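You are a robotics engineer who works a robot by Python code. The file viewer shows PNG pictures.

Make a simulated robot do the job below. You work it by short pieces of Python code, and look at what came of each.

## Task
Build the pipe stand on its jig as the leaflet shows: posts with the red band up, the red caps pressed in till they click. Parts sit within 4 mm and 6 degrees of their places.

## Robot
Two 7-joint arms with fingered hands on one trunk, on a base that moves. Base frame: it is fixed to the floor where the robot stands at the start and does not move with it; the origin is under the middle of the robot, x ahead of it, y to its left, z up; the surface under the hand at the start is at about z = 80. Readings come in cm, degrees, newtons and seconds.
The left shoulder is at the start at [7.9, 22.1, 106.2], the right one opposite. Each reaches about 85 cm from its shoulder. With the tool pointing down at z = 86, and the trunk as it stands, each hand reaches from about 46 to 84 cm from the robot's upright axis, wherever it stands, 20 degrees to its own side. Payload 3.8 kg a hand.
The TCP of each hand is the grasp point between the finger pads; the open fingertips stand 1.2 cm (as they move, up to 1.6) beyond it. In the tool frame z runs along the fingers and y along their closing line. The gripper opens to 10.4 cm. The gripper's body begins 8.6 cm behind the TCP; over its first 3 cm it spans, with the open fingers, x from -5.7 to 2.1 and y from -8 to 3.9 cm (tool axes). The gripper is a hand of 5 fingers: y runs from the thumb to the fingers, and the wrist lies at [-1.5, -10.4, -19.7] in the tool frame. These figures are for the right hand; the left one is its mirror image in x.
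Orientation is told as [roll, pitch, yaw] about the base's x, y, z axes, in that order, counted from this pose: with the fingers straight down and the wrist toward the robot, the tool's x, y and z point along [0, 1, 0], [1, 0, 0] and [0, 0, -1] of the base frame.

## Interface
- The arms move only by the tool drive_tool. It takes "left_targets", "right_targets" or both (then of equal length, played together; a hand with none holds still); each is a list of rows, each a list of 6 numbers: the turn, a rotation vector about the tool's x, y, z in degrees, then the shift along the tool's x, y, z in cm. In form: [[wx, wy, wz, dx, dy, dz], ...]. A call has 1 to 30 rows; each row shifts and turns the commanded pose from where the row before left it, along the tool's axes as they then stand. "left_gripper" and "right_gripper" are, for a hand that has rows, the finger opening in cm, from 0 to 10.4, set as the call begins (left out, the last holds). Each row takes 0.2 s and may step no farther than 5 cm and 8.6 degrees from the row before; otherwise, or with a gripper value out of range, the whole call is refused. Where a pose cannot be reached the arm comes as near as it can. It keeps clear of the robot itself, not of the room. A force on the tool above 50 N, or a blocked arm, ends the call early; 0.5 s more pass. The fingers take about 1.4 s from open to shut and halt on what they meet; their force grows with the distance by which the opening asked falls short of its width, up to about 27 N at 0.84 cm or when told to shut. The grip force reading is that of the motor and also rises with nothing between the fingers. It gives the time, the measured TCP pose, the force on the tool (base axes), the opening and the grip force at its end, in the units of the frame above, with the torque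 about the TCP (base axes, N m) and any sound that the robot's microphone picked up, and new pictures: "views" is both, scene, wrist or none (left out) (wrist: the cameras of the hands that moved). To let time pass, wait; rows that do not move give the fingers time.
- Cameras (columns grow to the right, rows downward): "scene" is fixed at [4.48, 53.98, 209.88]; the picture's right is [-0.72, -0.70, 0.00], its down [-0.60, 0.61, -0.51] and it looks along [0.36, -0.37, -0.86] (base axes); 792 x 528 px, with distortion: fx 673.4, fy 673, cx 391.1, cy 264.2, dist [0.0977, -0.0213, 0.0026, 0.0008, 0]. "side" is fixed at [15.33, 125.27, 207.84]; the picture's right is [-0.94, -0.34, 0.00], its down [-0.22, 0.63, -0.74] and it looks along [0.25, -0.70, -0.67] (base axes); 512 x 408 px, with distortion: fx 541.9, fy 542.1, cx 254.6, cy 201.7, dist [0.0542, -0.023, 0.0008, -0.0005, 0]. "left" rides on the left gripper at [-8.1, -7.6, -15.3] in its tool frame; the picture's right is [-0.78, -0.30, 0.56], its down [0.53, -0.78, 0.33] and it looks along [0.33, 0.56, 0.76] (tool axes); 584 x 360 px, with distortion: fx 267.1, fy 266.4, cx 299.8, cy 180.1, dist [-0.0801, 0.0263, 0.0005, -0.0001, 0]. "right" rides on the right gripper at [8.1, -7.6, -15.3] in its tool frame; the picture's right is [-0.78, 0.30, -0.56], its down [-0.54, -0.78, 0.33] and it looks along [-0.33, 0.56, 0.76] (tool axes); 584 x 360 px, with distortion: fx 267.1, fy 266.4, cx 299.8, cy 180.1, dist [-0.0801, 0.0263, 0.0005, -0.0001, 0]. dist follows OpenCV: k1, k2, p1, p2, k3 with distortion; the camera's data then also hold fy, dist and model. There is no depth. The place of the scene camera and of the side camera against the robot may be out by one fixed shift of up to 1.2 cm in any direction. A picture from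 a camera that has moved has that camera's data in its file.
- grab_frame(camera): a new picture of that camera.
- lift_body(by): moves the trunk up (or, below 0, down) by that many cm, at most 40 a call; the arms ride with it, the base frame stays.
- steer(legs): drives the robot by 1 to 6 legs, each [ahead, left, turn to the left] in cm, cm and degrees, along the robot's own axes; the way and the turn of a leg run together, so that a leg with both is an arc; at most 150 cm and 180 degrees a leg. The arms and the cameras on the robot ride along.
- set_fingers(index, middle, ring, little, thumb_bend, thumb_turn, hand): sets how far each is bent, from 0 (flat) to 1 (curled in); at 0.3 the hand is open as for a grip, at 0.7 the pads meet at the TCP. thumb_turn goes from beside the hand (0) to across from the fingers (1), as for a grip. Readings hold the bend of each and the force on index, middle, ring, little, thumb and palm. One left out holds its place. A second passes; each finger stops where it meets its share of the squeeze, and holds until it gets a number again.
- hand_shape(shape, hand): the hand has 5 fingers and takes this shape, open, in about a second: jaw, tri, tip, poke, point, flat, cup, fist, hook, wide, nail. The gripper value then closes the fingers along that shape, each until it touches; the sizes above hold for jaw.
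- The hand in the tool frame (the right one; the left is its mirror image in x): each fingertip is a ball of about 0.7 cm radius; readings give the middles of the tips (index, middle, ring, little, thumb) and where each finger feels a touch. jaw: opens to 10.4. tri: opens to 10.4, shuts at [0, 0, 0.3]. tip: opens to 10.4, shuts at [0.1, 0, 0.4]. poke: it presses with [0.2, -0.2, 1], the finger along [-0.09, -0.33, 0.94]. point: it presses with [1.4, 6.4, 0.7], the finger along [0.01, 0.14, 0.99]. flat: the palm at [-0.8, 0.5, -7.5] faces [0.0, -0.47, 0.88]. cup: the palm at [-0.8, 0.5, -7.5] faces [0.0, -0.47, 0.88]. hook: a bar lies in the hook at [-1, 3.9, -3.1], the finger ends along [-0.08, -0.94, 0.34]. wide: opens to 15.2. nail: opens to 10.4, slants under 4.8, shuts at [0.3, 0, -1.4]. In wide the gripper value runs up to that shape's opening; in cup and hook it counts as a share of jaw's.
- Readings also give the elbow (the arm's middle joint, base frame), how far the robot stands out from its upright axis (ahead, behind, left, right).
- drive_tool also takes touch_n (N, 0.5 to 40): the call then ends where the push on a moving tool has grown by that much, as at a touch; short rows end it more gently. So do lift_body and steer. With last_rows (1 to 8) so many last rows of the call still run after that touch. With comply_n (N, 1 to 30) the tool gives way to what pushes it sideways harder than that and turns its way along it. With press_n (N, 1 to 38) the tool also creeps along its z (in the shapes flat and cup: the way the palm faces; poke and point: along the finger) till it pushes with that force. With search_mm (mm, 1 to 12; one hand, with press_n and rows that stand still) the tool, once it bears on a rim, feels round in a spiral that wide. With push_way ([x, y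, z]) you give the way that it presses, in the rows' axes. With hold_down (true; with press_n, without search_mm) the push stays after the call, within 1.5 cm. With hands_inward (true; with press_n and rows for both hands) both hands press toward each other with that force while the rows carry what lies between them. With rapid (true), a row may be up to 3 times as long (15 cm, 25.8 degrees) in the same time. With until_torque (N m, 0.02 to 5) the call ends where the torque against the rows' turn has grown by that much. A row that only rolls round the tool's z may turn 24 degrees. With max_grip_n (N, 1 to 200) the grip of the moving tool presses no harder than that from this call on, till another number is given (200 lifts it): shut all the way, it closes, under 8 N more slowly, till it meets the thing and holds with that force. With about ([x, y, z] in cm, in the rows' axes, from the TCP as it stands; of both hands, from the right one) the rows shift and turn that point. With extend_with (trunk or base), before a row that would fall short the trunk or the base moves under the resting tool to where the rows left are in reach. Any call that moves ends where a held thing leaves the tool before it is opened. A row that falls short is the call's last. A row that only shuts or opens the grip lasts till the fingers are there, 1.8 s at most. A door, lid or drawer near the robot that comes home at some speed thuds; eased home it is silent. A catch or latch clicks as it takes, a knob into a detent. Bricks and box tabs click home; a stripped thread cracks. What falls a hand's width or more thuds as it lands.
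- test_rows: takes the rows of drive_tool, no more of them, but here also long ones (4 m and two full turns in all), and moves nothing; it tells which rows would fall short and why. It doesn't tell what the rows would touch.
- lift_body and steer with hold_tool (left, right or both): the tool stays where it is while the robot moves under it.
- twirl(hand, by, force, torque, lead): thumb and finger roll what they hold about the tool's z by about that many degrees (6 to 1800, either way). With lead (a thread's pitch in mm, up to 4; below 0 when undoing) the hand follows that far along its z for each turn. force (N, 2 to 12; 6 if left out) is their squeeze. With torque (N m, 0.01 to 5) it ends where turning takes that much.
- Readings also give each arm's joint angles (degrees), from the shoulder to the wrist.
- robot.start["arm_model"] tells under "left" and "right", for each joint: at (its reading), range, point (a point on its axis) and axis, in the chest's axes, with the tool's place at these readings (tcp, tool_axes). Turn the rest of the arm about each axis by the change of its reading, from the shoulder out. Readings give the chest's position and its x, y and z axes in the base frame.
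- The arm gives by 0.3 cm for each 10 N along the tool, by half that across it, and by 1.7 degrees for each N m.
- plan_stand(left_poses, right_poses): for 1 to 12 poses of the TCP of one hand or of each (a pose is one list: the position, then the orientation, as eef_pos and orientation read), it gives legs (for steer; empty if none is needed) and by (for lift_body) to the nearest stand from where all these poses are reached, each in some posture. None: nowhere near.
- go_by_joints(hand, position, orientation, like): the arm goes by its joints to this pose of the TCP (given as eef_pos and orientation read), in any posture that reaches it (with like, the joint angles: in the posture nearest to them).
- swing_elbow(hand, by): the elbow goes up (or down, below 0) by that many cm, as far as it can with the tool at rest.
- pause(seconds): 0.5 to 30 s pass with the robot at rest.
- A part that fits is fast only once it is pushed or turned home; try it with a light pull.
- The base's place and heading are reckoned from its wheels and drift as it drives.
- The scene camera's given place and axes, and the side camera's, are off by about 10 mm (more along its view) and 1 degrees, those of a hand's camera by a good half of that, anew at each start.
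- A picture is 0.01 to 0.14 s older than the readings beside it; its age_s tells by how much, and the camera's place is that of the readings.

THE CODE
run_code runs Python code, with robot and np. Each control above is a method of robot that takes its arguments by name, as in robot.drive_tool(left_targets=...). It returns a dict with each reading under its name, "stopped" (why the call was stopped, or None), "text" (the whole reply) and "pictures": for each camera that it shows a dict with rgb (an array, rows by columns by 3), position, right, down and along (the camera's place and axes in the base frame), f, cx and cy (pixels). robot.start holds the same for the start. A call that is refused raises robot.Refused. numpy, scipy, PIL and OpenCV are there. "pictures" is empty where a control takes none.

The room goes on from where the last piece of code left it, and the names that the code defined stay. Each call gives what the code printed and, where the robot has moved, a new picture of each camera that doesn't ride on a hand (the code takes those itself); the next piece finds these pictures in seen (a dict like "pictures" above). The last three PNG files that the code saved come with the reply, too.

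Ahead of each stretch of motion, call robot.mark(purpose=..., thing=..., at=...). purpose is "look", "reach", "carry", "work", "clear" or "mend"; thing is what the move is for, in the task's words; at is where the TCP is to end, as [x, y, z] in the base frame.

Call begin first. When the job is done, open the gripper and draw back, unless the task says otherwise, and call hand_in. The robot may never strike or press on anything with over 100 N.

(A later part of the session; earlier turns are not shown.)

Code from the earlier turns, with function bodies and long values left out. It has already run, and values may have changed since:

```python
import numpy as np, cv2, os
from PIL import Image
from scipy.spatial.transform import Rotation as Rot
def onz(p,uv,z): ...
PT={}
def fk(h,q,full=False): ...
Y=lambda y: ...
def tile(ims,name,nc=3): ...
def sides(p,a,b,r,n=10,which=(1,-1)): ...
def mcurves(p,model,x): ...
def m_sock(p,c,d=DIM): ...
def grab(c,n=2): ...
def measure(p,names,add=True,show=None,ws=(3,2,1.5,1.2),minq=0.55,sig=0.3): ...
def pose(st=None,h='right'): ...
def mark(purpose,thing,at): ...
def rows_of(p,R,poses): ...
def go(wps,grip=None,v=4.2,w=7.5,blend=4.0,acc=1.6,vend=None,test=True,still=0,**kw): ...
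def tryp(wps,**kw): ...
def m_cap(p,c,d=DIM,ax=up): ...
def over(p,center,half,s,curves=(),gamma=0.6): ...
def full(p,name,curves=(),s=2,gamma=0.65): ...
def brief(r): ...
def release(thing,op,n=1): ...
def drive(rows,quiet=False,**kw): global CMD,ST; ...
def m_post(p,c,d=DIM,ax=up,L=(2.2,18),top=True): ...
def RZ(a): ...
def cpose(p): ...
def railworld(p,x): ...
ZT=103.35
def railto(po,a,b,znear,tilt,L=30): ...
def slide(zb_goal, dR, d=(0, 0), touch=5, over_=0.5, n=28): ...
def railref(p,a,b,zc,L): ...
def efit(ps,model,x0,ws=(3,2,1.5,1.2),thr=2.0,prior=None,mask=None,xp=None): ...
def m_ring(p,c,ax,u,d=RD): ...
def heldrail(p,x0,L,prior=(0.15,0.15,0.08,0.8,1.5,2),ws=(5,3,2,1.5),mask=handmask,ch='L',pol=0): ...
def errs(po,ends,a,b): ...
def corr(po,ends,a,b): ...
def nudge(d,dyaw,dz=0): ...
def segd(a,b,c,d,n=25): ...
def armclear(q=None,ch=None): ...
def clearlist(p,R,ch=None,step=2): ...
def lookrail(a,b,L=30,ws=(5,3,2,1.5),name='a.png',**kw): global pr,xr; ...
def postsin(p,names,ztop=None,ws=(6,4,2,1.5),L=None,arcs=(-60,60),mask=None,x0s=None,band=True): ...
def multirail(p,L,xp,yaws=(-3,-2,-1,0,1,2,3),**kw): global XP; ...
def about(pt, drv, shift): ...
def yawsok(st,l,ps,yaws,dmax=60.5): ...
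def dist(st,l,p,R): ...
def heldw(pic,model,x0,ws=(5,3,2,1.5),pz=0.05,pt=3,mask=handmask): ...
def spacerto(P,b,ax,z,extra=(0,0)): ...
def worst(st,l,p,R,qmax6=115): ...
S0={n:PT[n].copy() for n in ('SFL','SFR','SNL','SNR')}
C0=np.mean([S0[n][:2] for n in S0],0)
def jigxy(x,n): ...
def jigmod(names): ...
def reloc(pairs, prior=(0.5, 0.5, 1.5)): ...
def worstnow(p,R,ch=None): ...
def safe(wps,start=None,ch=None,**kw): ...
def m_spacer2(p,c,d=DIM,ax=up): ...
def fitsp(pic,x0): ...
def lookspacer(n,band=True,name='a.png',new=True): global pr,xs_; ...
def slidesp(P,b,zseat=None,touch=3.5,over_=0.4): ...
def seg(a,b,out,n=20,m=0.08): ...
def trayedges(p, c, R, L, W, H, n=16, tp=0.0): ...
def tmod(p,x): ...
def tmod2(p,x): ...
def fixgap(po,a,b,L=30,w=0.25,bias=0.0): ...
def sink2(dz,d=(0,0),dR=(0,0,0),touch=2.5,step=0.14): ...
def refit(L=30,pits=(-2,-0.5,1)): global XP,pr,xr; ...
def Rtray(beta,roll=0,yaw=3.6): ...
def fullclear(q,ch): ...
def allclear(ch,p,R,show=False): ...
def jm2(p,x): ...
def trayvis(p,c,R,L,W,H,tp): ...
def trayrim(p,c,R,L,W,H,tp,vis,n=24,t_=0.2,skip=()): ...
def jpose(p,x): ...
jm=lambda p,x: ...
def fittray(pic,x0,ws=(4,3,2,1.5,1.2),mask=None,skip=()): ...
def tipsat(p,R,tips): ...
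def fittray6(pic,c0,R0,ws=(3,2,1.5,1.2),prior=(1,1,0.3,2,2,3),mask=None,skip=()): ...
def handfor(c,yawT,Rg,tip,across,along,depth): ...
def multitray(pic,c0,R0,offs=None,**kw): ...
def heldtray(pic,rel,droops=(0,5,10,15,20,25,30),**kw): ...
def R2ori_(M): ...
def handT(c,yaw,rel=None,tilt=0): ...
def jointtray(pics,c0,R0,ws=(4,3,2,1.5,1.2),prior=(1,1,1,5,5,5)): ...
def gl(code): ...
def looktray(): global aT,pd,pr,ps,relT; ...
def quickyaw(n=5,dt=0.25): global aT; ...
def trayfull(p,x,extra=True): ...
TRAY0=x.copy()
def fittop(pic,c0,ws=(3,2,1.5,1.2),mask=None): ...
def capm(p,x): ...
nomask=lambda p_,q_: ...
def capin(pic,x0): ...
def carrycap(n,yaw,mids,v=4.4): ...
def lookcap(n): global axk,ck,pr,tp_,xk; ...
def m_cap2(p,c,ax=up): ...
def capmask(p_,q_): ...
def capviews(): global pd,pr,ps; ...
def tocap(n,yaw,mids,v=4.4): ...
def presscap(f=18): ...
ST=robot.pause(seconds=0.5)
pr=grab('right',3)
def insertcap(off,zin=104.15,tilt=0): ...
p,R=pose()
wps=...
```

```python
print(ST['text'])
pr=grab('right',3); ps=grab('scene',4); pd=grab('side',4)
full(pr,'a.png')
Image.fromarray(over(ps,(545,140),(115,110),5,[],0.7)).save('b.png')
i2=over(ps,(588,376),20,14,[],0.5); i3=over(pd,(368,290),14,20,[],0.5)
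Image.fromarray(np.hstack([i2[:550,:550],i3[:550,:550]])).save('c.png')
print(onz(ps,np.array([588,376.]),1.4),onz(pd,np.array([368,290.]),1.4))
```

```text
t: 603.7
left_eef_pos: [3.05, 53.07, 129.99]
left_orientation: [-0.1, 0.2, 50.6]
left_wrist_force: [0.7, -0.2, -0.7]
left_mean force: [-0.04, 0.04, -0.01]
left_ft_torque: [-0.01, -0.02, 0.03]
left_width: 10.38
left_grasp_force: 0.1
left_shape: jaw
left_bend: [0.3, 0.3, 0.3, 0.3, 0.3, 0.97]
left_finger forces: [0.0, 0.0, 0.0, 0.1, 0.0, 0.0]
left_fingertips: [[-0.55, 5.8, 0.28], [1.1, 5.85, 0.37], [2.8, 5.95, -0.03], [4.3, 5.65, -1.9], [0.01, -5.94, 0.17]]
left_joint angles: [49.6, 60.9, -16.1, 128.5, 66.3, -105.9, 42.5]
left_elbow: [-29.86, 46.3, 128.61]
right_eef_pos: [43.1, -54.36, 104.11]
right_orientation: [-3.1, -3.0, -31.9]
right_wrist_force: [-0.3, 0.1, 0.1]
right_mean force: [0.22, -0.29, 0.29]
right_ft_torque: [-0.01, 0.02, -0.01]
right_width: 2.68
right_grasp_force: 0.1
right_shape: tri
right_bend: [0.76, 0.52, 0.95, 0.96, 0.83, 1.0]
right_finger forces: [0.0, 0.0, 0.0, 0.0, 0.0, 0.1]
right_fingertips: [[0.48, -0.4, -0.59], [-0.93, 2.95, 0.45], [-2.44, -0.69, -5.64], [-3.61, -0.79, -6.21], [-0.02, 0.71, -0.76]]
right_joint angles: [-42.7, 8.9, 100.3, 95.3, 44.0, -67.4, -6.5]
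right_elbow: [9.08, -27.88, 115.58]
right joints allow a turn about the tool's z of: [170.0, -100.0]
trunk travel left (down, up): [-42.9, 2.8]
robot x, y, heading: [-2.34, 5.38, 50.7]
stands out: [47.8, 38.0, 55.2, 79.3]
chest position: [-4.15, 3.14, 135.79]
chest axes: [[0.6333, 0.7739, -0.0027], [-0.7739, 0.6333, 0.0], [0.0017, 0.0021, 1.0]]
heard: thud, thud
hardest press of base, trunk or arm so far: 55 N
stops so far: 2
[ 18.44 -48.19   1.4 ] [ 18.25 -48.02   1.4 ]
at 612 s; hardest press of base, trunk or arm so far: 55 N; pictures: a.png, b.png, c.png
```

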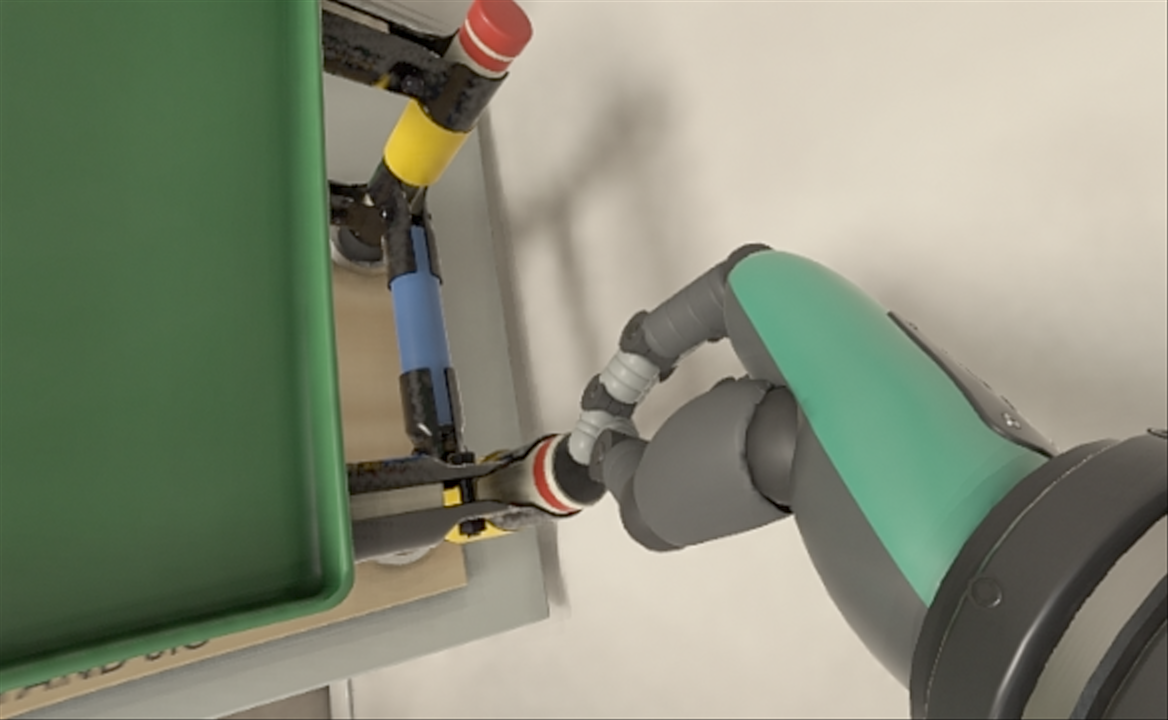

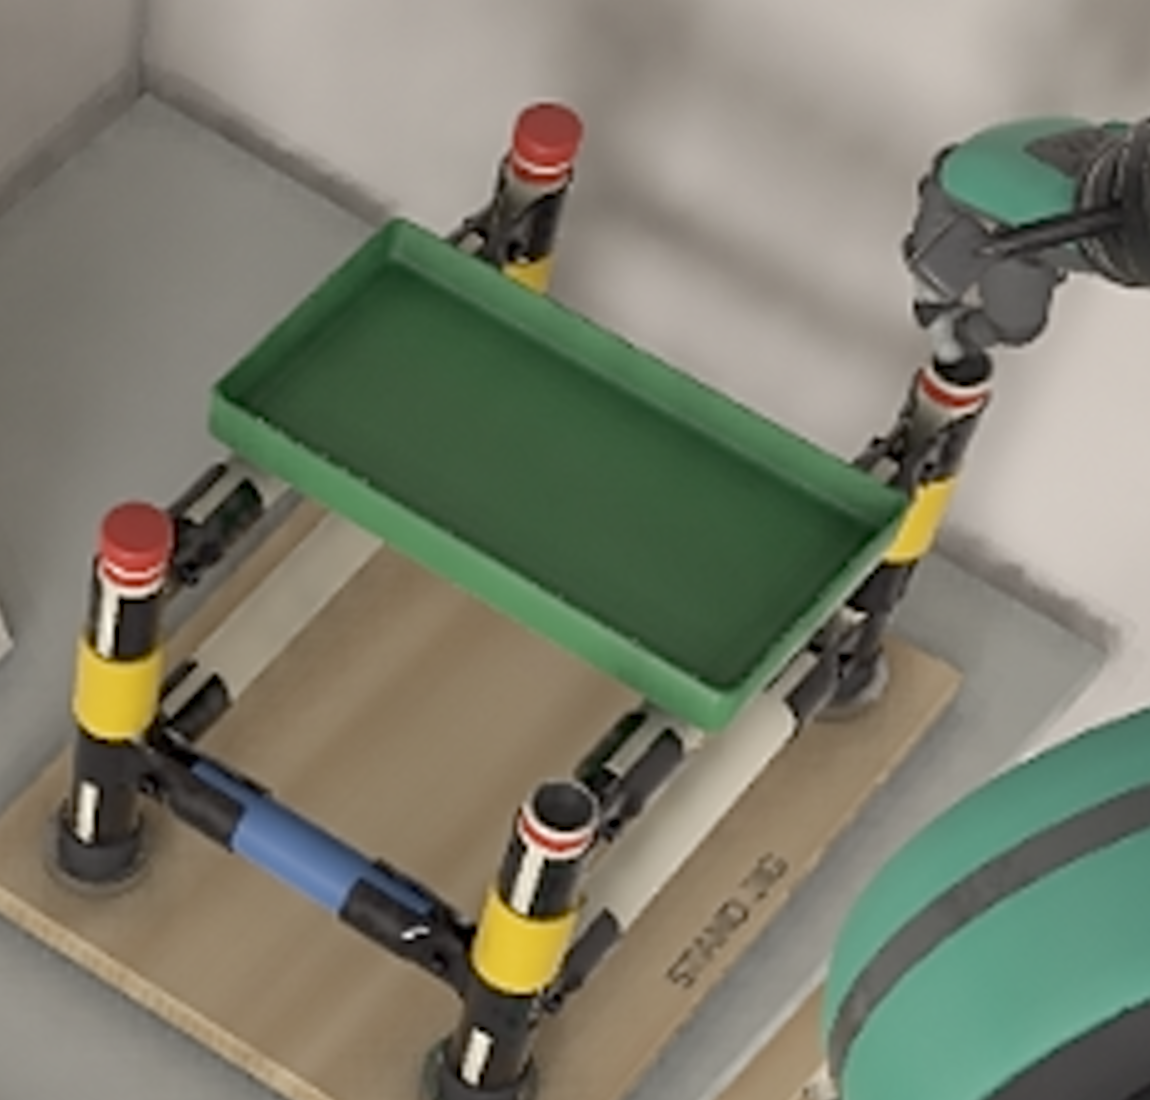

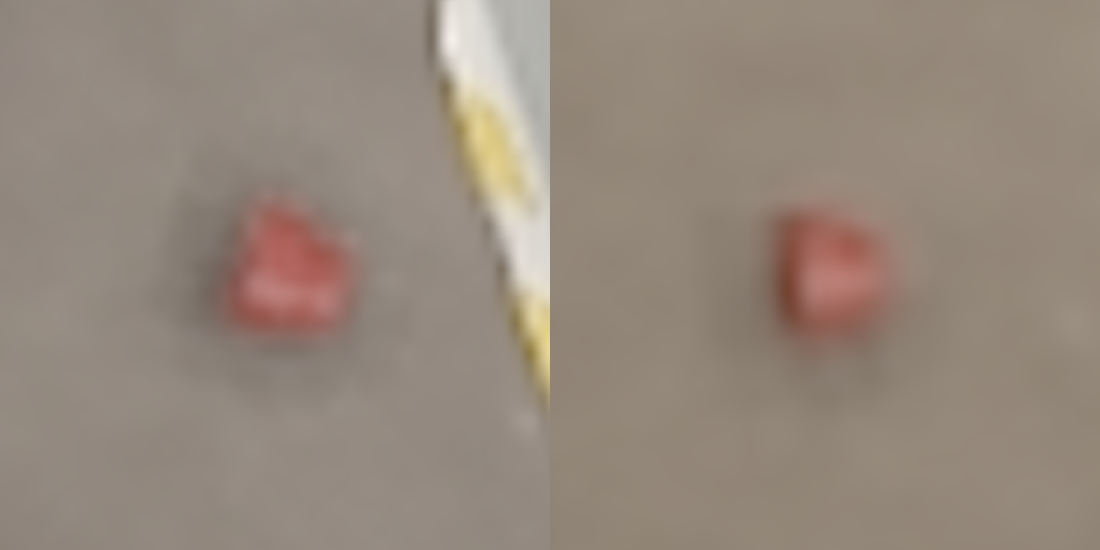

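```python
print(robot.start['text'])
for z in (1.5,3,4,5,6,8,10,14):
    for pitch in (0,-15,-28):
        try:
            r_=robot.plan_stand(right_poses=[[-40,-20,z,0,pitch,50]])
            print(z,pitch,r_['text'][:200].replace('\n',' | '))
        except Exception as e_: print(z,pitch,'err',e_)
```

```text
t: 0.0
left_eef_pos: [40.19, 26.08, 104.8]
left_orientation: [0.0, 0.1, -0.1]
left_wrist_force: [-0.1, 0.6, -0.4]
left_ft_torque: [0.0, -0.02, 0.02]
left_width: 10.38
left_grasp_force: 0.0
left_shape: jaw
left_bend: [0.3, 0.3, 0.3, 0.3, 0.3, 0.97]
left_finger forces: [0.0, 0.0, 0.0, 0.0, 0.0, 0.0]
left_fingertips: [[-0.55, 5.8, 0.28], [1.1, 5.85, 0.37], [2.8, 5.95, -0.03], [4.3, 5.65, -1.9], [0.01, -5.94, 0.17]]
left_joint angles: [67.0, 64.0, -6.7, 135.8, 79.1, -115.0, 48.6]
left_elbow: [20.29, 48.24, 100.78]
right_eef_pos: [48.1, -12.61, 103.08]
right_orientation: [0.1, 0.0, -0.1]
right_wrist_force: [0.0, -0.7, 0.5]
right_ft_torque: [-0.02, 0.0, -0.01]
right_width: 10.35
right_grasp_force: 0.1
right_shape: jaw
right_bend: [0.3, 0.3, 0.3, 0.3, 0.3, 0.97]
right_finger forces: [0.0, 0.1, 0.1, 0.0, 0.0, 0.1]
right_fingertips: [[0.63, 5.76, 0.29], [-1.06, 5.89, 0.35], [-2.75, 5.93, -0.01], [-4.25, 5.72, -1.87], [0.03, -5.87, 0.23]]
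right_joint angles: [89.8, 39.7, -43.0, 122.9, 61.0, -115.2, 60.5]
right_elbow: [31.58, -39.29, 102.69]
trunk travel left (down, up): [-15.0, 30.6]
robot x, y, heading: [0.12, -0.06, -0.3]
stands out: [55.7, 31.6, 56.1, 46.6]
chest position: [4.01, 0.02, 107.23]
chest axes: [[0.97, 0.0, -0.243], [0.0, 1.0, 0.0], [0.243, 0.0, 0.97]]
1.5 0 legs: None | by: None
1.5 -15 legs: None | by: None
1.5 -28 legs: None | by: None
3 0 legs: None | by: None
3 -15 legs: None | by: None
3 -28 legs: None | by: None
4 0 legs: None | by: None
4 -15 legs: None | by: None
4 -28 legs: None | by: None
5 0 legs: None | by: None
5 -15 legs: None | by: None
5 -28 legs: None | by: None
6 0 legs: None | by: None
6 -15 legs: None | by: None
6 -28 legs: None | by: None
8 0 legs: None | by: None
8 -15 legs: None | by: None
8 -28 legs: None | by: None
10 0 legs: None | by: None
10 -15 legs: None | by: None
10 -28 legs: None | by: None
14 0 legs: [[-75.0, 37.5, 0.0]] | by: -40.0
14 -15 legs: None | by: None
14 -28 legs: None | by: None
at 622 s; hardest press of base, trunk or arm so far: 55 N; pictures: scene, side
```

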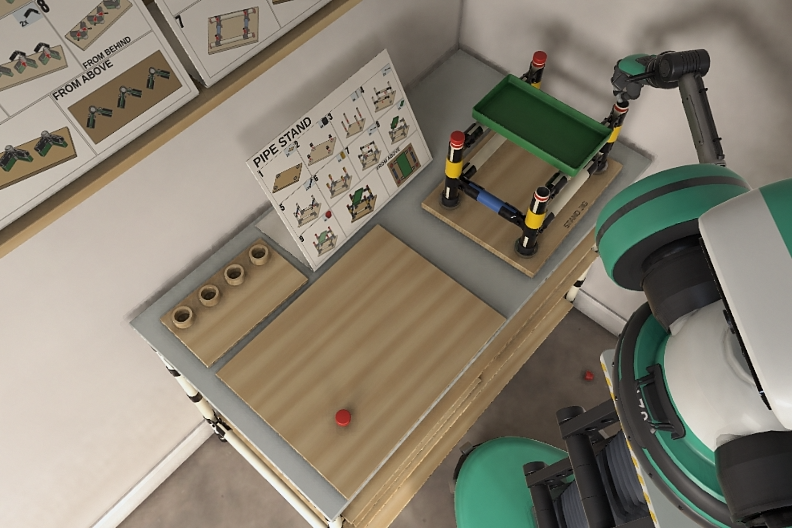

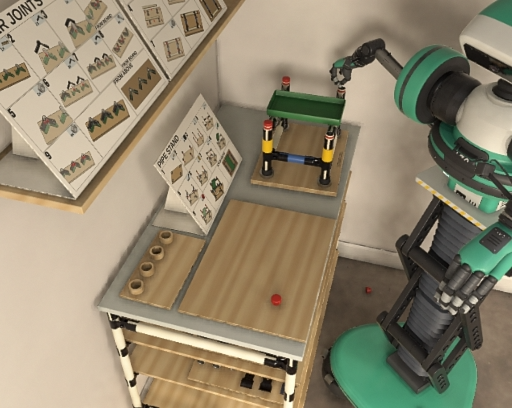

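```python
pd=grab('side',6); ps=grab('scene',6)
Image.fromarray(over(pd,(235,360),(115,48),6,[],0.6)).save('a.png')
Image.fromarray(over(ps,(560,370),(110,130),4,[],0.6)).save('b.png')
from scipy.optimize import minimize
AM=robot.start['arm_model']['right']; lim=np.array(AM['range'])
def wd(q):
    p_,R_,pts,_=fk('right',q,True); return pts
q_=np.array([0,0,0,2,0,0,0.]); 
for q4 in (2,10,20,30):
    q_[3]=q4; pts=wd(q_); print(q4,np.linalg.norm(pts[5]-pts[1]))
p_,R_,pts,_=fk('right',q_,True); print('wrist in tool',R_.T@(pts[5]-p_))
for z in (2,4,6,8,10):
    for pitch in (20,30):
        r_=robot.plan_stand(right_poses=[[-40,-20,z,0,pitch,50]]); print(z,pitch,r_['text'][:200].replace('\n',' | '))
```

```text
2 62.096878871317664
10 62.284030069108745
20 62.09270037290205
30 61.43039216800138
wrist in tool [ -1.5  -10.44 -19.72]
2 20 legs: None | by: None
2 30 legs: None | by: None
4 20 legs: None | by: None
4 30 legs: None | by: None
6 20 legs: None | by: None
6 30 legs: None | by: None
8 20 legs: None | by: None
8 30 legs: None | by: None
10 20 legs: [[-45.0, 45.0, 0.0], [0.0, 0.0, -30.0]] | by: -40.0
10 30 legs: [[-52.5, 45.0, 0.0], [0.0, 0.0, -15.0]] | by: -40.0
at 634 s; hardest press of base, trunk or arm so far: 55 N; pictures: scene, side, a.png, b.png
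```

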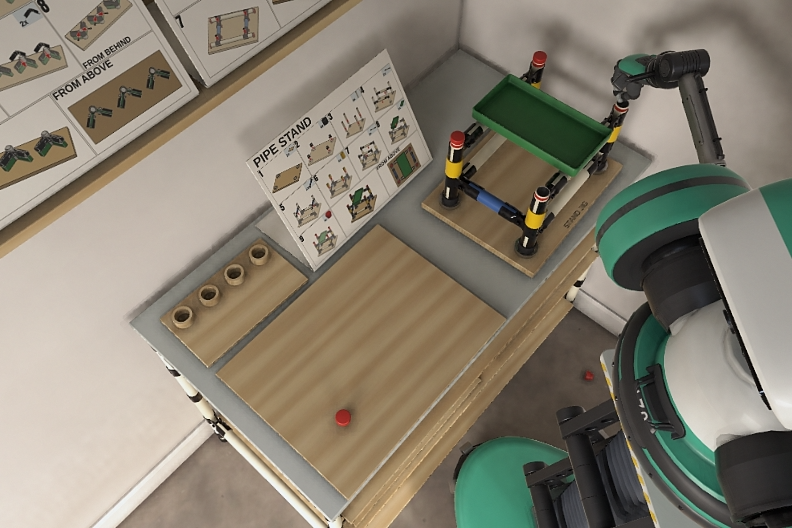

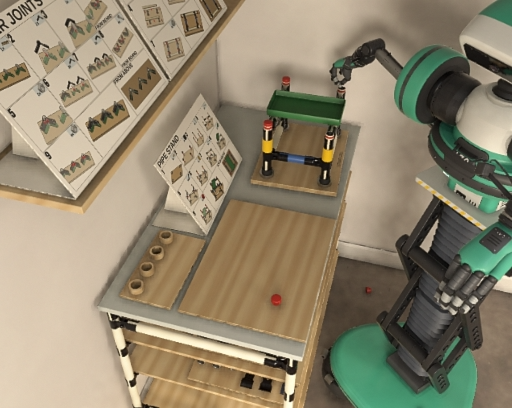

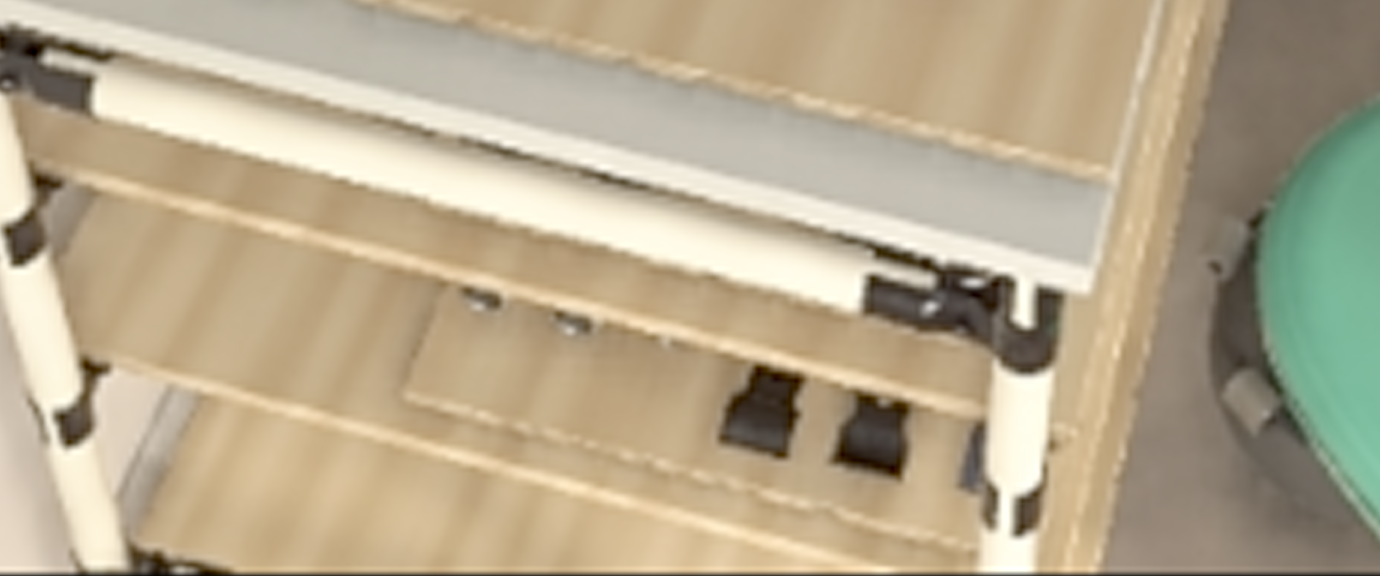

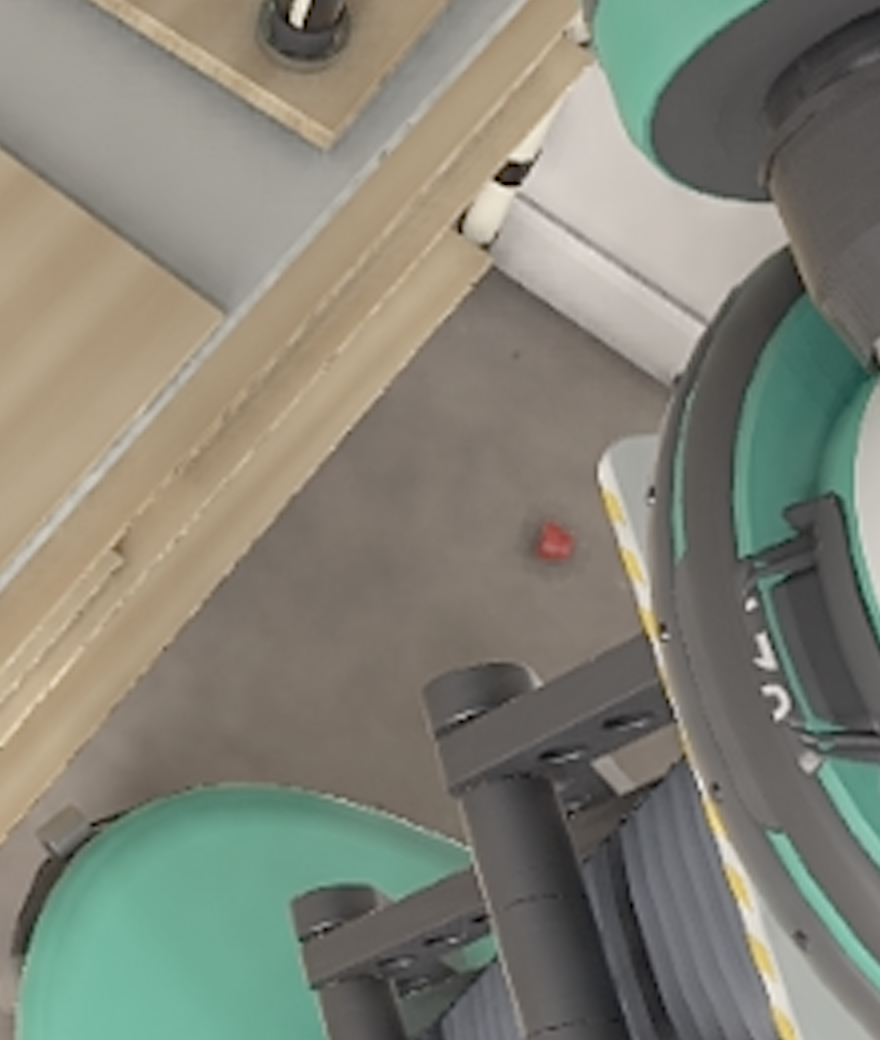

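```python
ps=grab('scene',5); pd=grab('side',5); pr=grab('right',3)
def standcheck(ps):
    for n in ('SFL','SFR','SNL','SNR'):
        mod=lambda q,x:m_post(q,np.r_[x,ZT])[3:]+[(sides(q,np.r_[x,ZT-0.4],np.r_[x,ZT-1.1],1.4,6),'red',-1)]
        x=efit(ps,mod,PT[n][:2],ws=(3,2,1.5,1.2)); print(n,x-PT[n][:2],efit.q)
standcheck(ps)
VISF={p_['cam']:trayvis(p_,TRAY0[:3],RZ(7),26,13.7,2.42,0.2) for p_ in (pr,ps,pd)}
x=efit([ps,pd],trayfull,TRAY0,ws=(4,3,2,1.5,1.2),prior=[1,1,0.1,0.5,0.5,3,0.02,0.02,0.02,0.02]); print(x,efit.q,'was',TRAY0)
```

```text
SFL [0.07 0.1 ] (26, 26, 0.1)
SFR [-0.5   0.01] (22, 26, 0.15)
SNL [-0.02  0.59] (17, 26, 0.12)
SNR [-0.52  0.54] (18, 26, 0.09)
[ 52.85 -36.64 103.87  -0.03  -0.33   5.24   2.43   0.23  13.75  26.04] (265, 270, 0.1) was [ 53.18 -36.79 103.86  -0.     0.     7.33   2.43   0.23  13.75  26.03]
at 642 s; hardest press of base, trunk or arm so far: 55 N; pictures: none, as the robot has not moved
```

```python
Image.fromarray(over(ps,(545,135),(100,90),6,[],0.7)).save('b.png')
print({n:PT[n] for n in S0}, S0, C0)
ims=[]
for n in ('SFL','SFR','SNL','SNR'):
    mod=lambda q,x:m_sock(q,[x[0],x[1],PT[n][2]])
    x=efit(ps,mod,PT[n][:2],ws=(2,1.5,1.2),thr=1.5); print(n,x-PT[n][:2],efit.q); ims.append(over(ps,PT[n],16,11,mcurves(ps,mod,x),0.6))
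tile(ims,'c.png',4)
```

```text
{'SFL': array([ 61.93, -20.85,  83.01]), 'SFR': array([ 65.36, -50.67,  83.01]), 'SNL': array([ 41.08, -23.25,  83.01]), 'SNR': array([ 44.51, -53.08,  83.02])} {'SFL': array([ 63.02, -19.92,  83.01]), 'SFR': array([ 64.92, -49.88,  83.01]), 'SNL': array([ 42.07, -21.26,  83.01]), 'SNR': array([ 43.97, -51.22,  83.02])} [ 53.49 -35.57]
SFL [-0.32  0.47] (28, 96, 0.3)
SFR [0. 0.] (0, 96, None)
SNL [-0.39  0.43] (30, 96, 0.28)
SNR [-0.12  0.12] (24, 96, 0.39)
at 642 s; hardest press of base, trunk or arm so far: 55 N; pictures: b.png, c.png
```

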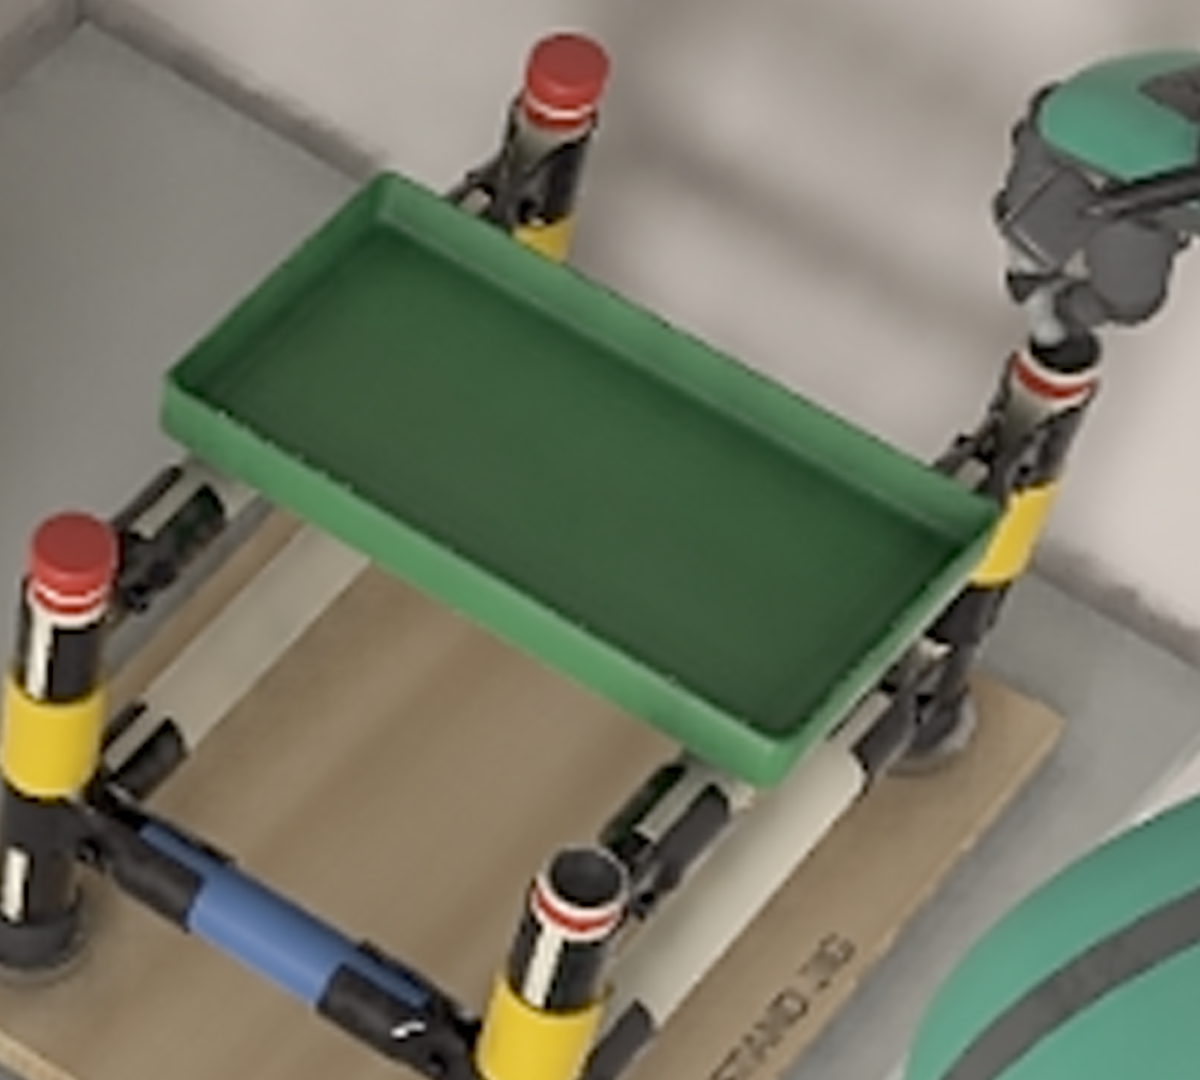

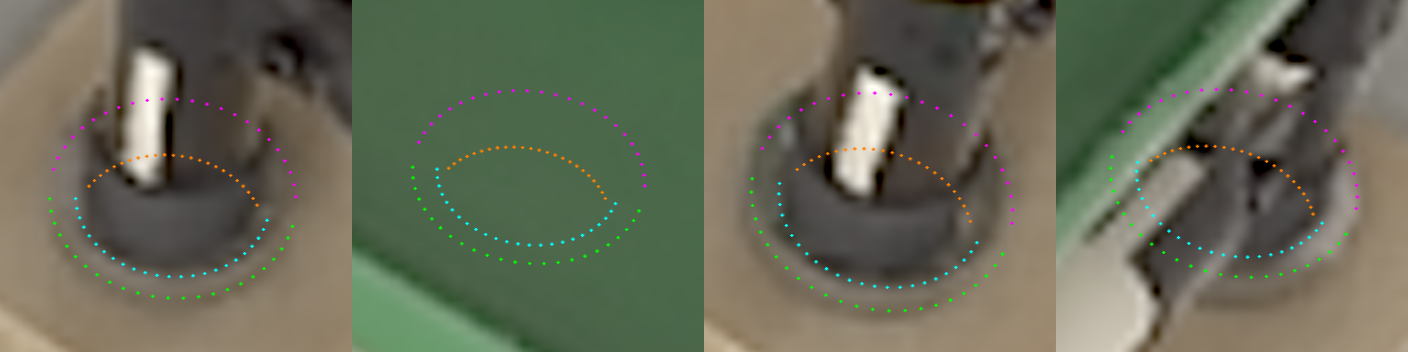

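```python
CMD=None; p,R=pose(); mark('mend','red cap',p+[0,0,6])
go([(p+[0,0,6],Y(-28))],v=2.2,w=3,acc=0.9)
print(ST['right_bend'],ST['right_fingertips'])
```

```text
t 644.6 p [ 44.62 -53.13 109.67] ori [  0.1    0.   -28.54] F [0.9, 0.0, 0.5] T [-0.02, 0.0, -0.02] w 2.68 g 0.0 ff [0.0, 0.0, 0.0, 0.0, 0.0, 0.0] el [9.69, -30.45, 118.05] q [-48.0, 13.8, 105.7, 94.2, 51.3, -76.9, -5.7] |  ['hardest press of base, trunk or arm so far: 55 N', 'stops so far: 2']
   meas-cmd [-0.08 -0.07 -0.44  0.09 -0.05 -0.54]
[0.76, 0.52, 0.95, 0.96, 0.83, 1.0] [[0.48, -0.4, -0.59], [-0.93, 2.95, 0.45], [-2.44, -0.69, -5.64], [-3.61, -0.79, -6.21], [0.01, 0.52, -0.81]]
at 645 s; hardest press of base, trunk or arm so far: 55 N; pictures: scene, side
```

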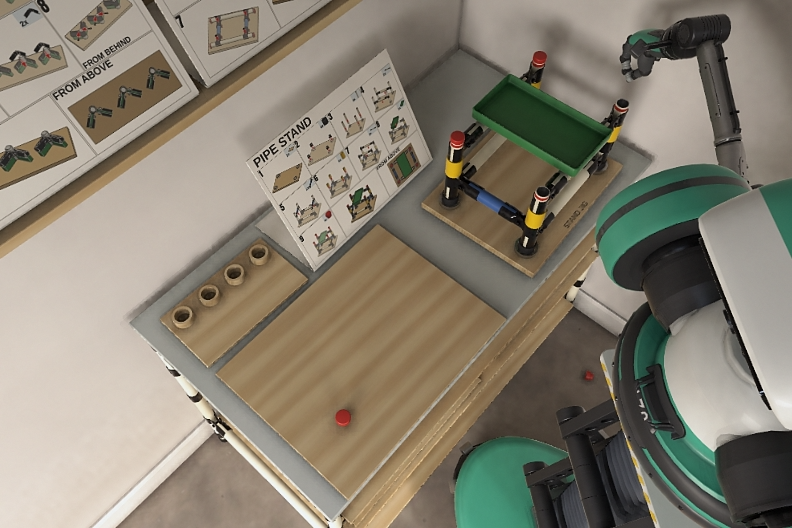

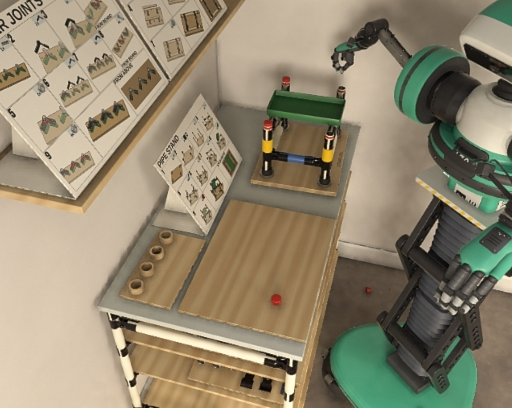

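```python
ST=robot.set_fingers(index=0.5,thumb_bend=1.0,hand='right'); CMD=None; brief(ST); print(ST['right_bend'],ST['right_fingertips'])
if ST['right_bend'][0]<0.62:
    ST=robot.hand_shape(shape='tri',hand='right'); CMD=None; brief(ST); print(ST['right_bend'],ST['right_fingertips'])
```

```text
t 648.2 p [ 44.62 -53.13 109.64] ori [  0.1    0.   -28.44] F [1.0, 0.5, 0.3] T [0.03, -0.03, 0.01] w 0.85 g 0.0 ff [0.0, 0.0, 0.1, 0.0, 0.1, 0.0] el [9.69, -30.45, 118.05] q [-48.0, 13.8, 105.7, 94.2, 51.3, -76.9, -5.7] |  ['hardest press of base, trunk or arm so far: 55 N', 'stops so far: 2']
[0.55, 0.52, 0.95, 0.96, 0.92, 1.0] [[0.75, 2.79, 0.31], [-0.93, 2.95, 0.45], [-2.44, -0.69, -5.64], [-3.61, -0.79, -6.21], [0.33, 2.85, -1.98]]
t 649.1 p [ 44.61 -53.13 109.63] ori [  0.1    0.   -28.44] F [-0.4, 0.3, -1.1] T [-0.01, 0.02, 0.01] w 8.86 g 0.0 ff [0.0, 0.1, 0.0, 0.0, 0.0, 0.1] el [9.69, -30.45, 118.05] q [-48.0, 13.8, 105.7, 94.2, 51.3, -76.9, -5.7] |  ['hardest press of base, trunk or arm so far: 55 N', 'stops so far: 2']
[0.34, 0.36, 0.95, 0.96, 0.39, 0.99] [[0.89, 5.29, 0.34], [-0.88, 5.05, 0.34], [-2.44, -0.69, -5.64], [-3.61, -0.79, -6.21], [0.02, -4.84, 0.28]]
at 649 s; hardest press of base, trunk or arm so far: 55 N; pictures: scene, side
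```

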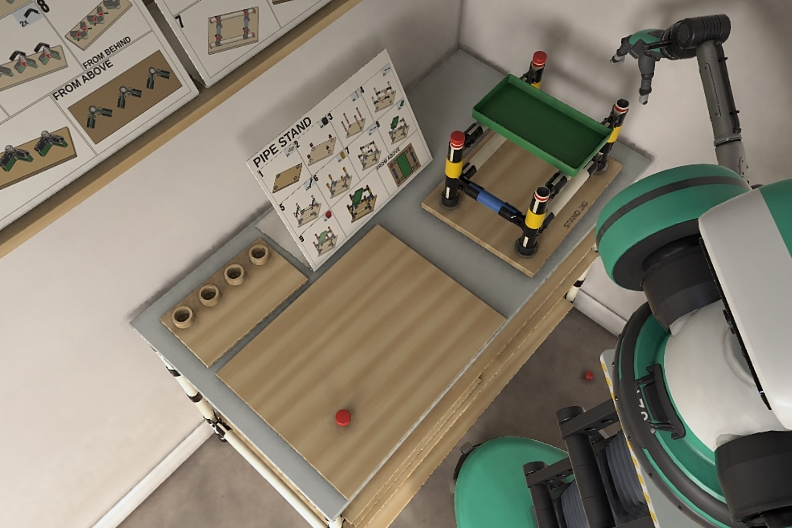

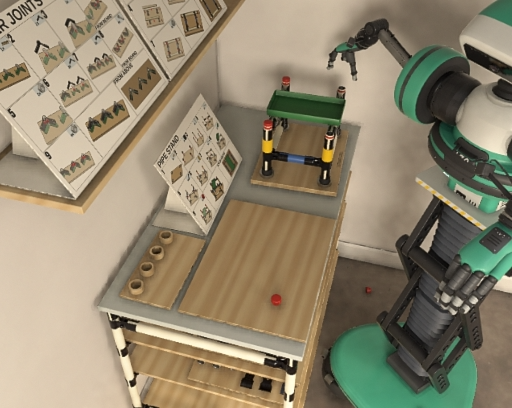

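```python
pr=grab('right',3); PRA=pr; full(pr,'a.png')
wps=[(np.array([53,-24,110.]),Y(-10)),(np.array([54,-4,105.]),Y(10)),(PT['C2']+[3,-5,11],Y(42)),(PT['C2']+[0.2,-0.2,4],Y(48))]
assert safe(wps,v=4.6,w=7.5,acc=1.2,blend=3.5)>2
mark('reach','red cap',PT['C2']+[0,0,-0.2])
go(wps,grip=4.6,v=4.6,w=7.5,acc=1.2,blend=3.5)
pr=grab('right',3)
mC=measure(pr,['C2'],add=False,minq=0.35,ws=(6,4,3,2,1.5))
Image.fromarray(over(pr,mC['C2']-[0,0,0.8],30,9.6,mcurves(pr,lambda q,x:m_cap(q,x),mC['C2']),0.6)).save('b.png')
```

```text
worst elbow clearance [6, 6, 6, 7, 9, 10, 11, 11, 12, 13, 13, 13, 12, 12, 12, 10, 8, 7, 6, 6, 7, 8, 9, 9]
t 658.5 p [40.97 32.12 86.94] ori [ 0.2  -0.2  48.26] F [0.4, -0.4, 0.4] T [0.0, 0.01, 0.02] w 4.66 g 0.1 ff [0.1, 0.0, 0.0, 0.0, 0.1, 0.0] el [23.03, -7.95, 107.43] q [3.6, 12.9, -16.0, 94.0, -1.2, -59.2, 24.7] |  ['hardest press of base, trunk or arm so far: 55 N', 'stops so far: 2']
   meas-cmd [-0.37  0.13  0.16  0.28  0.01  0.26]
  right C2 [41.28 32.03] d [ 0.13 -0.17] (48, 48, 0.09)
at 658 s; hardest press of base, trunk or arm so far: 55 N; pictures: scene, side, a.png, b.png
```

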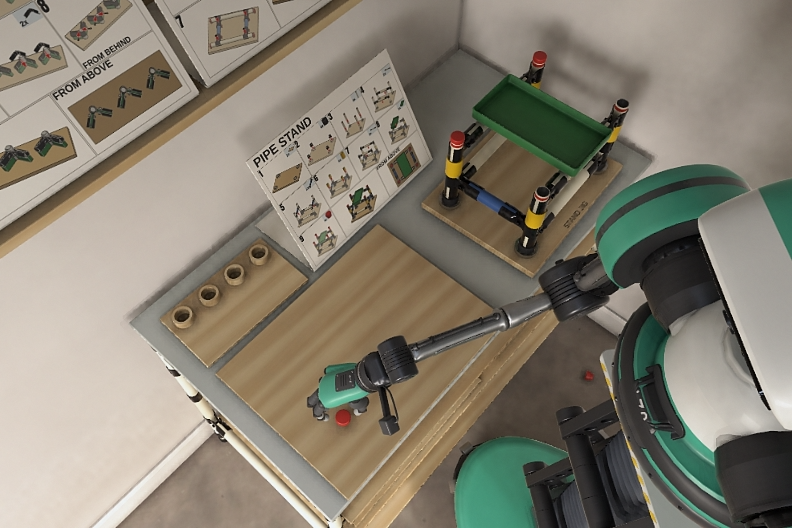

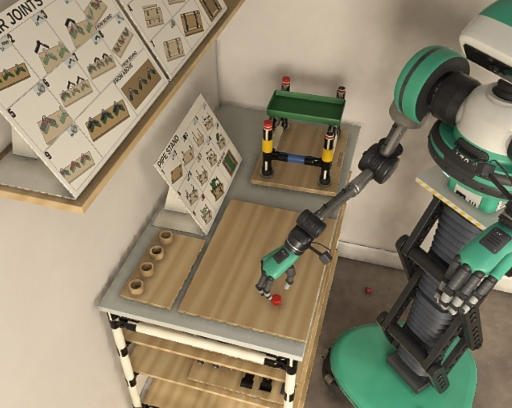

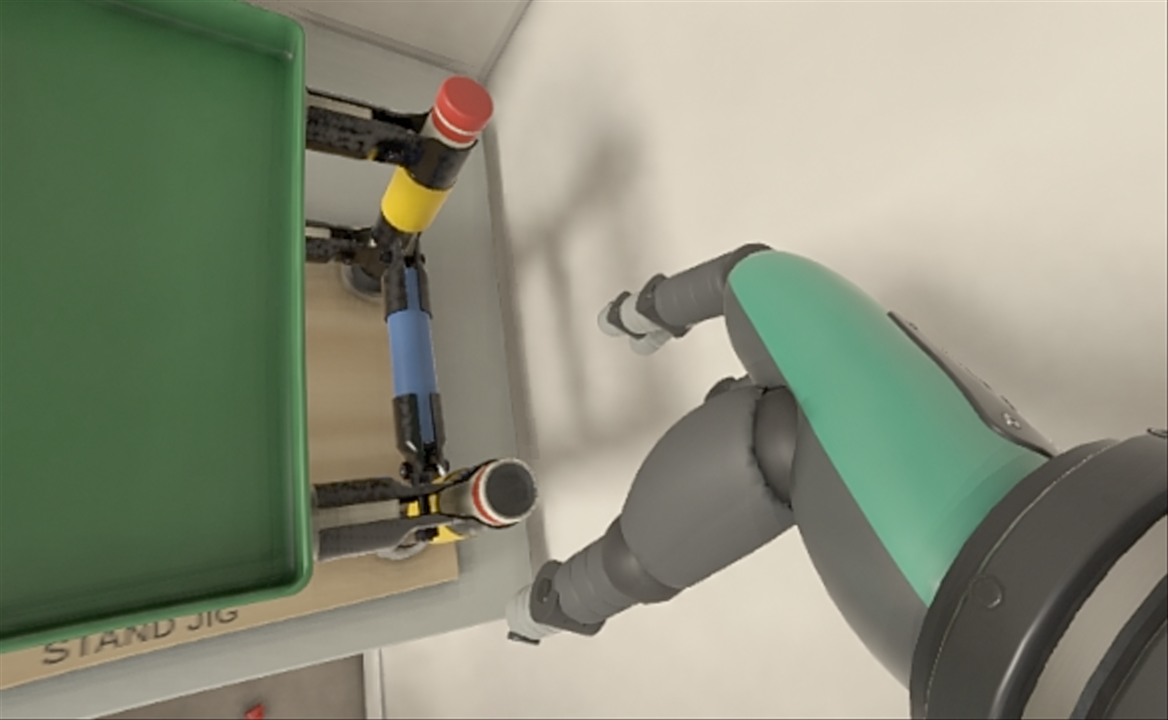

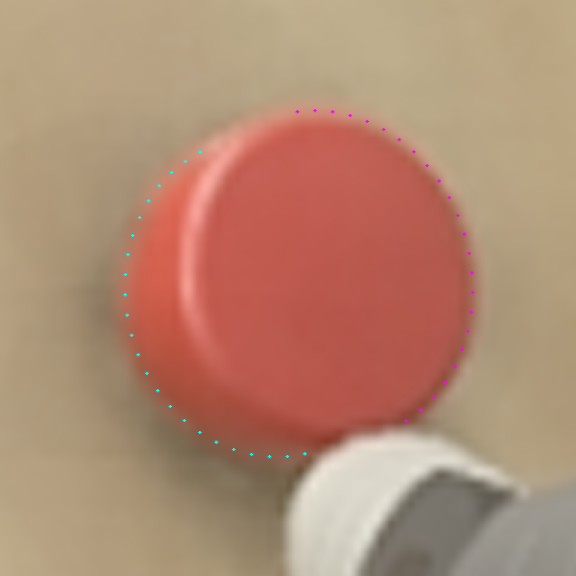

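```python
def pick2(n,yaw,dz,force):
    global pr
    F=mC[n]; tc_,Rc_=cpose(pr); p,R=pose()
    tgt=F+[0,0,dz]+(p-tc_)*[1,1,0]-Y(yaw)@np.array([0.05,0.05,0]); mark('reach','red cap',tgt)
    go([(tgt,Y(yaw))],v=1.5,acc=0.9,vend=0.5)
    assert np.linalg.norm(ST['right_wrist_force'])<4
    drive([[0]*6],right_gripper=0,max_grip_n=force,quiet=True); drive([[0]*6]); print(ST.get('right_touch'),ST['right_fingertips'])
    pr=grab('right',3); p,R=pose(); return R.T@(F-p)
xh_=pick2('C2',48,-0.3,20); print(xh_)
xk,ck,axk,cv_=capin(pr,np.r_[0.1,0.1,xh_[2],0,0])
Image.fromarray(over(pr,ck,40,9,cv_,0.6)).save('b.png')
```

```text
t 660.1 p [41.24 31.94 82.42] ori [ 0.2  -0.1  48.26] F [-0.1, 0.1, 0.4] T [0.05, 0.0, 0.01] w 4.66 g 0.0 ff [0.0, 0.0, 0.1, 0.0, 0.0, 0.0] el [22.67, -7.53, 107.55] q [4.0, 11.8, -16.4, 85.4, -2.5, -51.3, 25.4] |  ['hardest press of base, trunk or arm so far: 55 N', 'stops so far: 2']
   meas-cmd [-0.41  0.17  0.1   0.49  0.08  0.53]
t 662.3 p [41.24 31.94 82.39] ori [ 0.1  -0.1  48.26] F [-0.8, -0.2, 0.9] T [0.03, -0.01, 0.02] w 2.32 g 16.4 ff [5.8, 7.8, 0.0, 0.0, 14.6, 0.0] el [22.67, -7.53, 107.55] q [4.0, 11.8, -16.4, 85.4, -2.5, -51.3, 25.5] |  ['hardest press of base, trunk or arm so far: 55 N', 'stops so far: 2']
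   meas-cmd [-0.41  0.17  0.07  0.42  0.01  0.53]
[[0.69, 1.32, 0.28], [-0.72, 1.39, 0.44], None, None, [0.04, -1.54, 0.3]] [[0.85, 1.7, 0.3], [-0.83, 1.77, 0.39], [-2.49, -0.66, -6.06], [-3.48, -0.79, -6.7], [0.14, -2.03, 0.24]]
[ 0.04  0.1  -0.39]
 cap [-0.09  0.13 -0.41  0.01  0.97] [41.37 31.97 82.77] (31, 48, 0.12)
at 662 s; hardest press of base, trunk or arm so far: 55 N; pictures: scene, side, b.png
```

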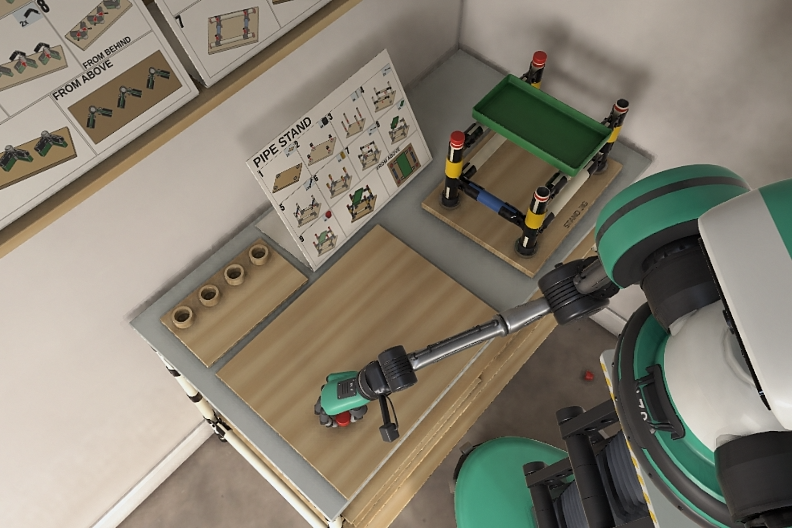

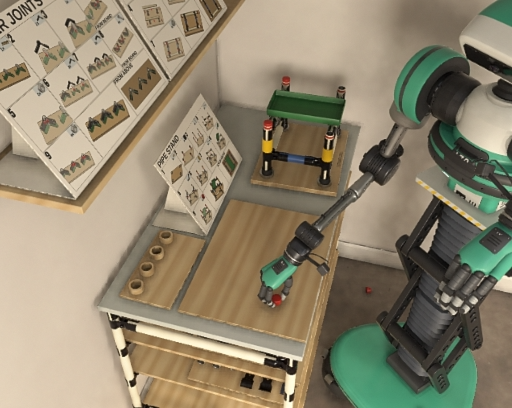

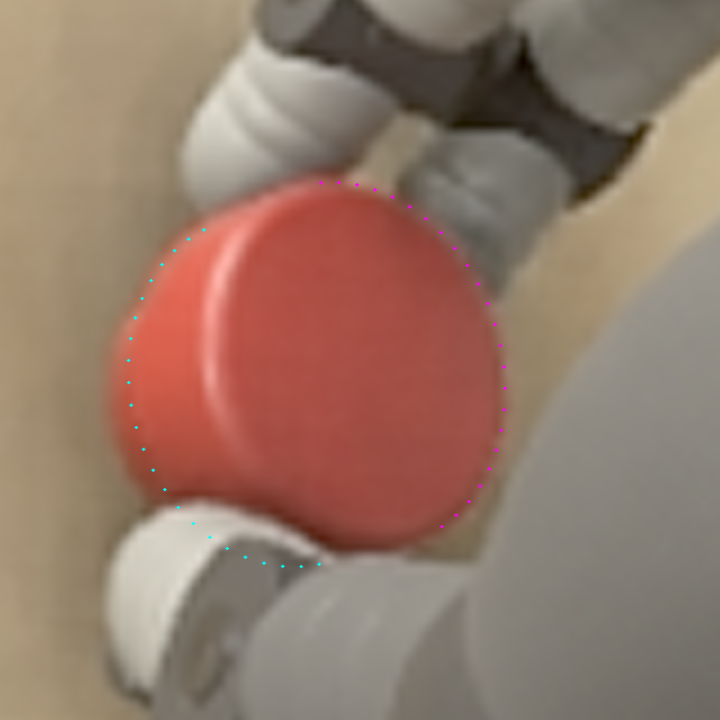

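```python
PT0={n:PT[n].copy() for n in S0}
PT['SNR']=PT0['SNR']+[-0.52,0.54,0]
mids=[(np.array([49,16,96.]),Y(32)),(np.array([54,-4,105.]),Y(10)),(np.array([53,-24,110.]),Y(-10)),(np.array([45.2,-47.5,109.3]),Y(-26))]
carrycap('SNR',-30,mids)
print(ST.get('right_touch'),ST['right_fingertips'])
lookcap('SNR')
```

```text
worst elbow clearance [10, 9, 8, 7, 6, 6, 6, 8, 10, 11, 12, 12, 13, 13, 13, 13, 12, 11, 11, 10, 9, 8, 6, 6, 6, 6]
t 668.1 p [ 43.55 -52.38 107.98] ori [ -0.2   -0.3  -30.04] F [-0.5, -0.7, -0.9] T [0.0, 0.0, -0.01] w 2.0 g 20.1 ff [7.8, 14.0, 0.0, 0.1, 19.3, 0.0] el [8.32, -28.99, 117.1] q [-46.8, 10.3, 104.0, 97.4, 49.3, -75.0, -3.7] |  ['hardest press of base, trunk or arm so far: 55 N', 'stops so far: 2']
   meas-cmd [ 0.   -0.    0.06  0.09 -0.14  0.49]
[[0.7, 1.31, 0.4], [-0.56, 1.34, 0.4], None, None, [0.05, -1.52, 0.23]] [[0.92, 1.61, 0.38], [-0.81, 1.59, 0.42], [-2.53, -0.4, -6.6], [-3.73, -0.48, -7.07], [0.14, -2.03, 0.24]]
 cap [-0.05  0.02 -0.41 -1.4   0.9 ] [ 43.56 -52.27 108.27] (31, 48, 0.09)
 post [ 43.89 -52.57 103.35] [-0.09 -0.04] (32, 60, 0.22)
 stem [ 43.63 -52.28 106.17] err [ 0.27 -0.3 ] axis [-1.79  0.3 ]
at 668 s; hardest press of base, trunk or arm so far: 55 N; pictures: scene, side, b.png
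```

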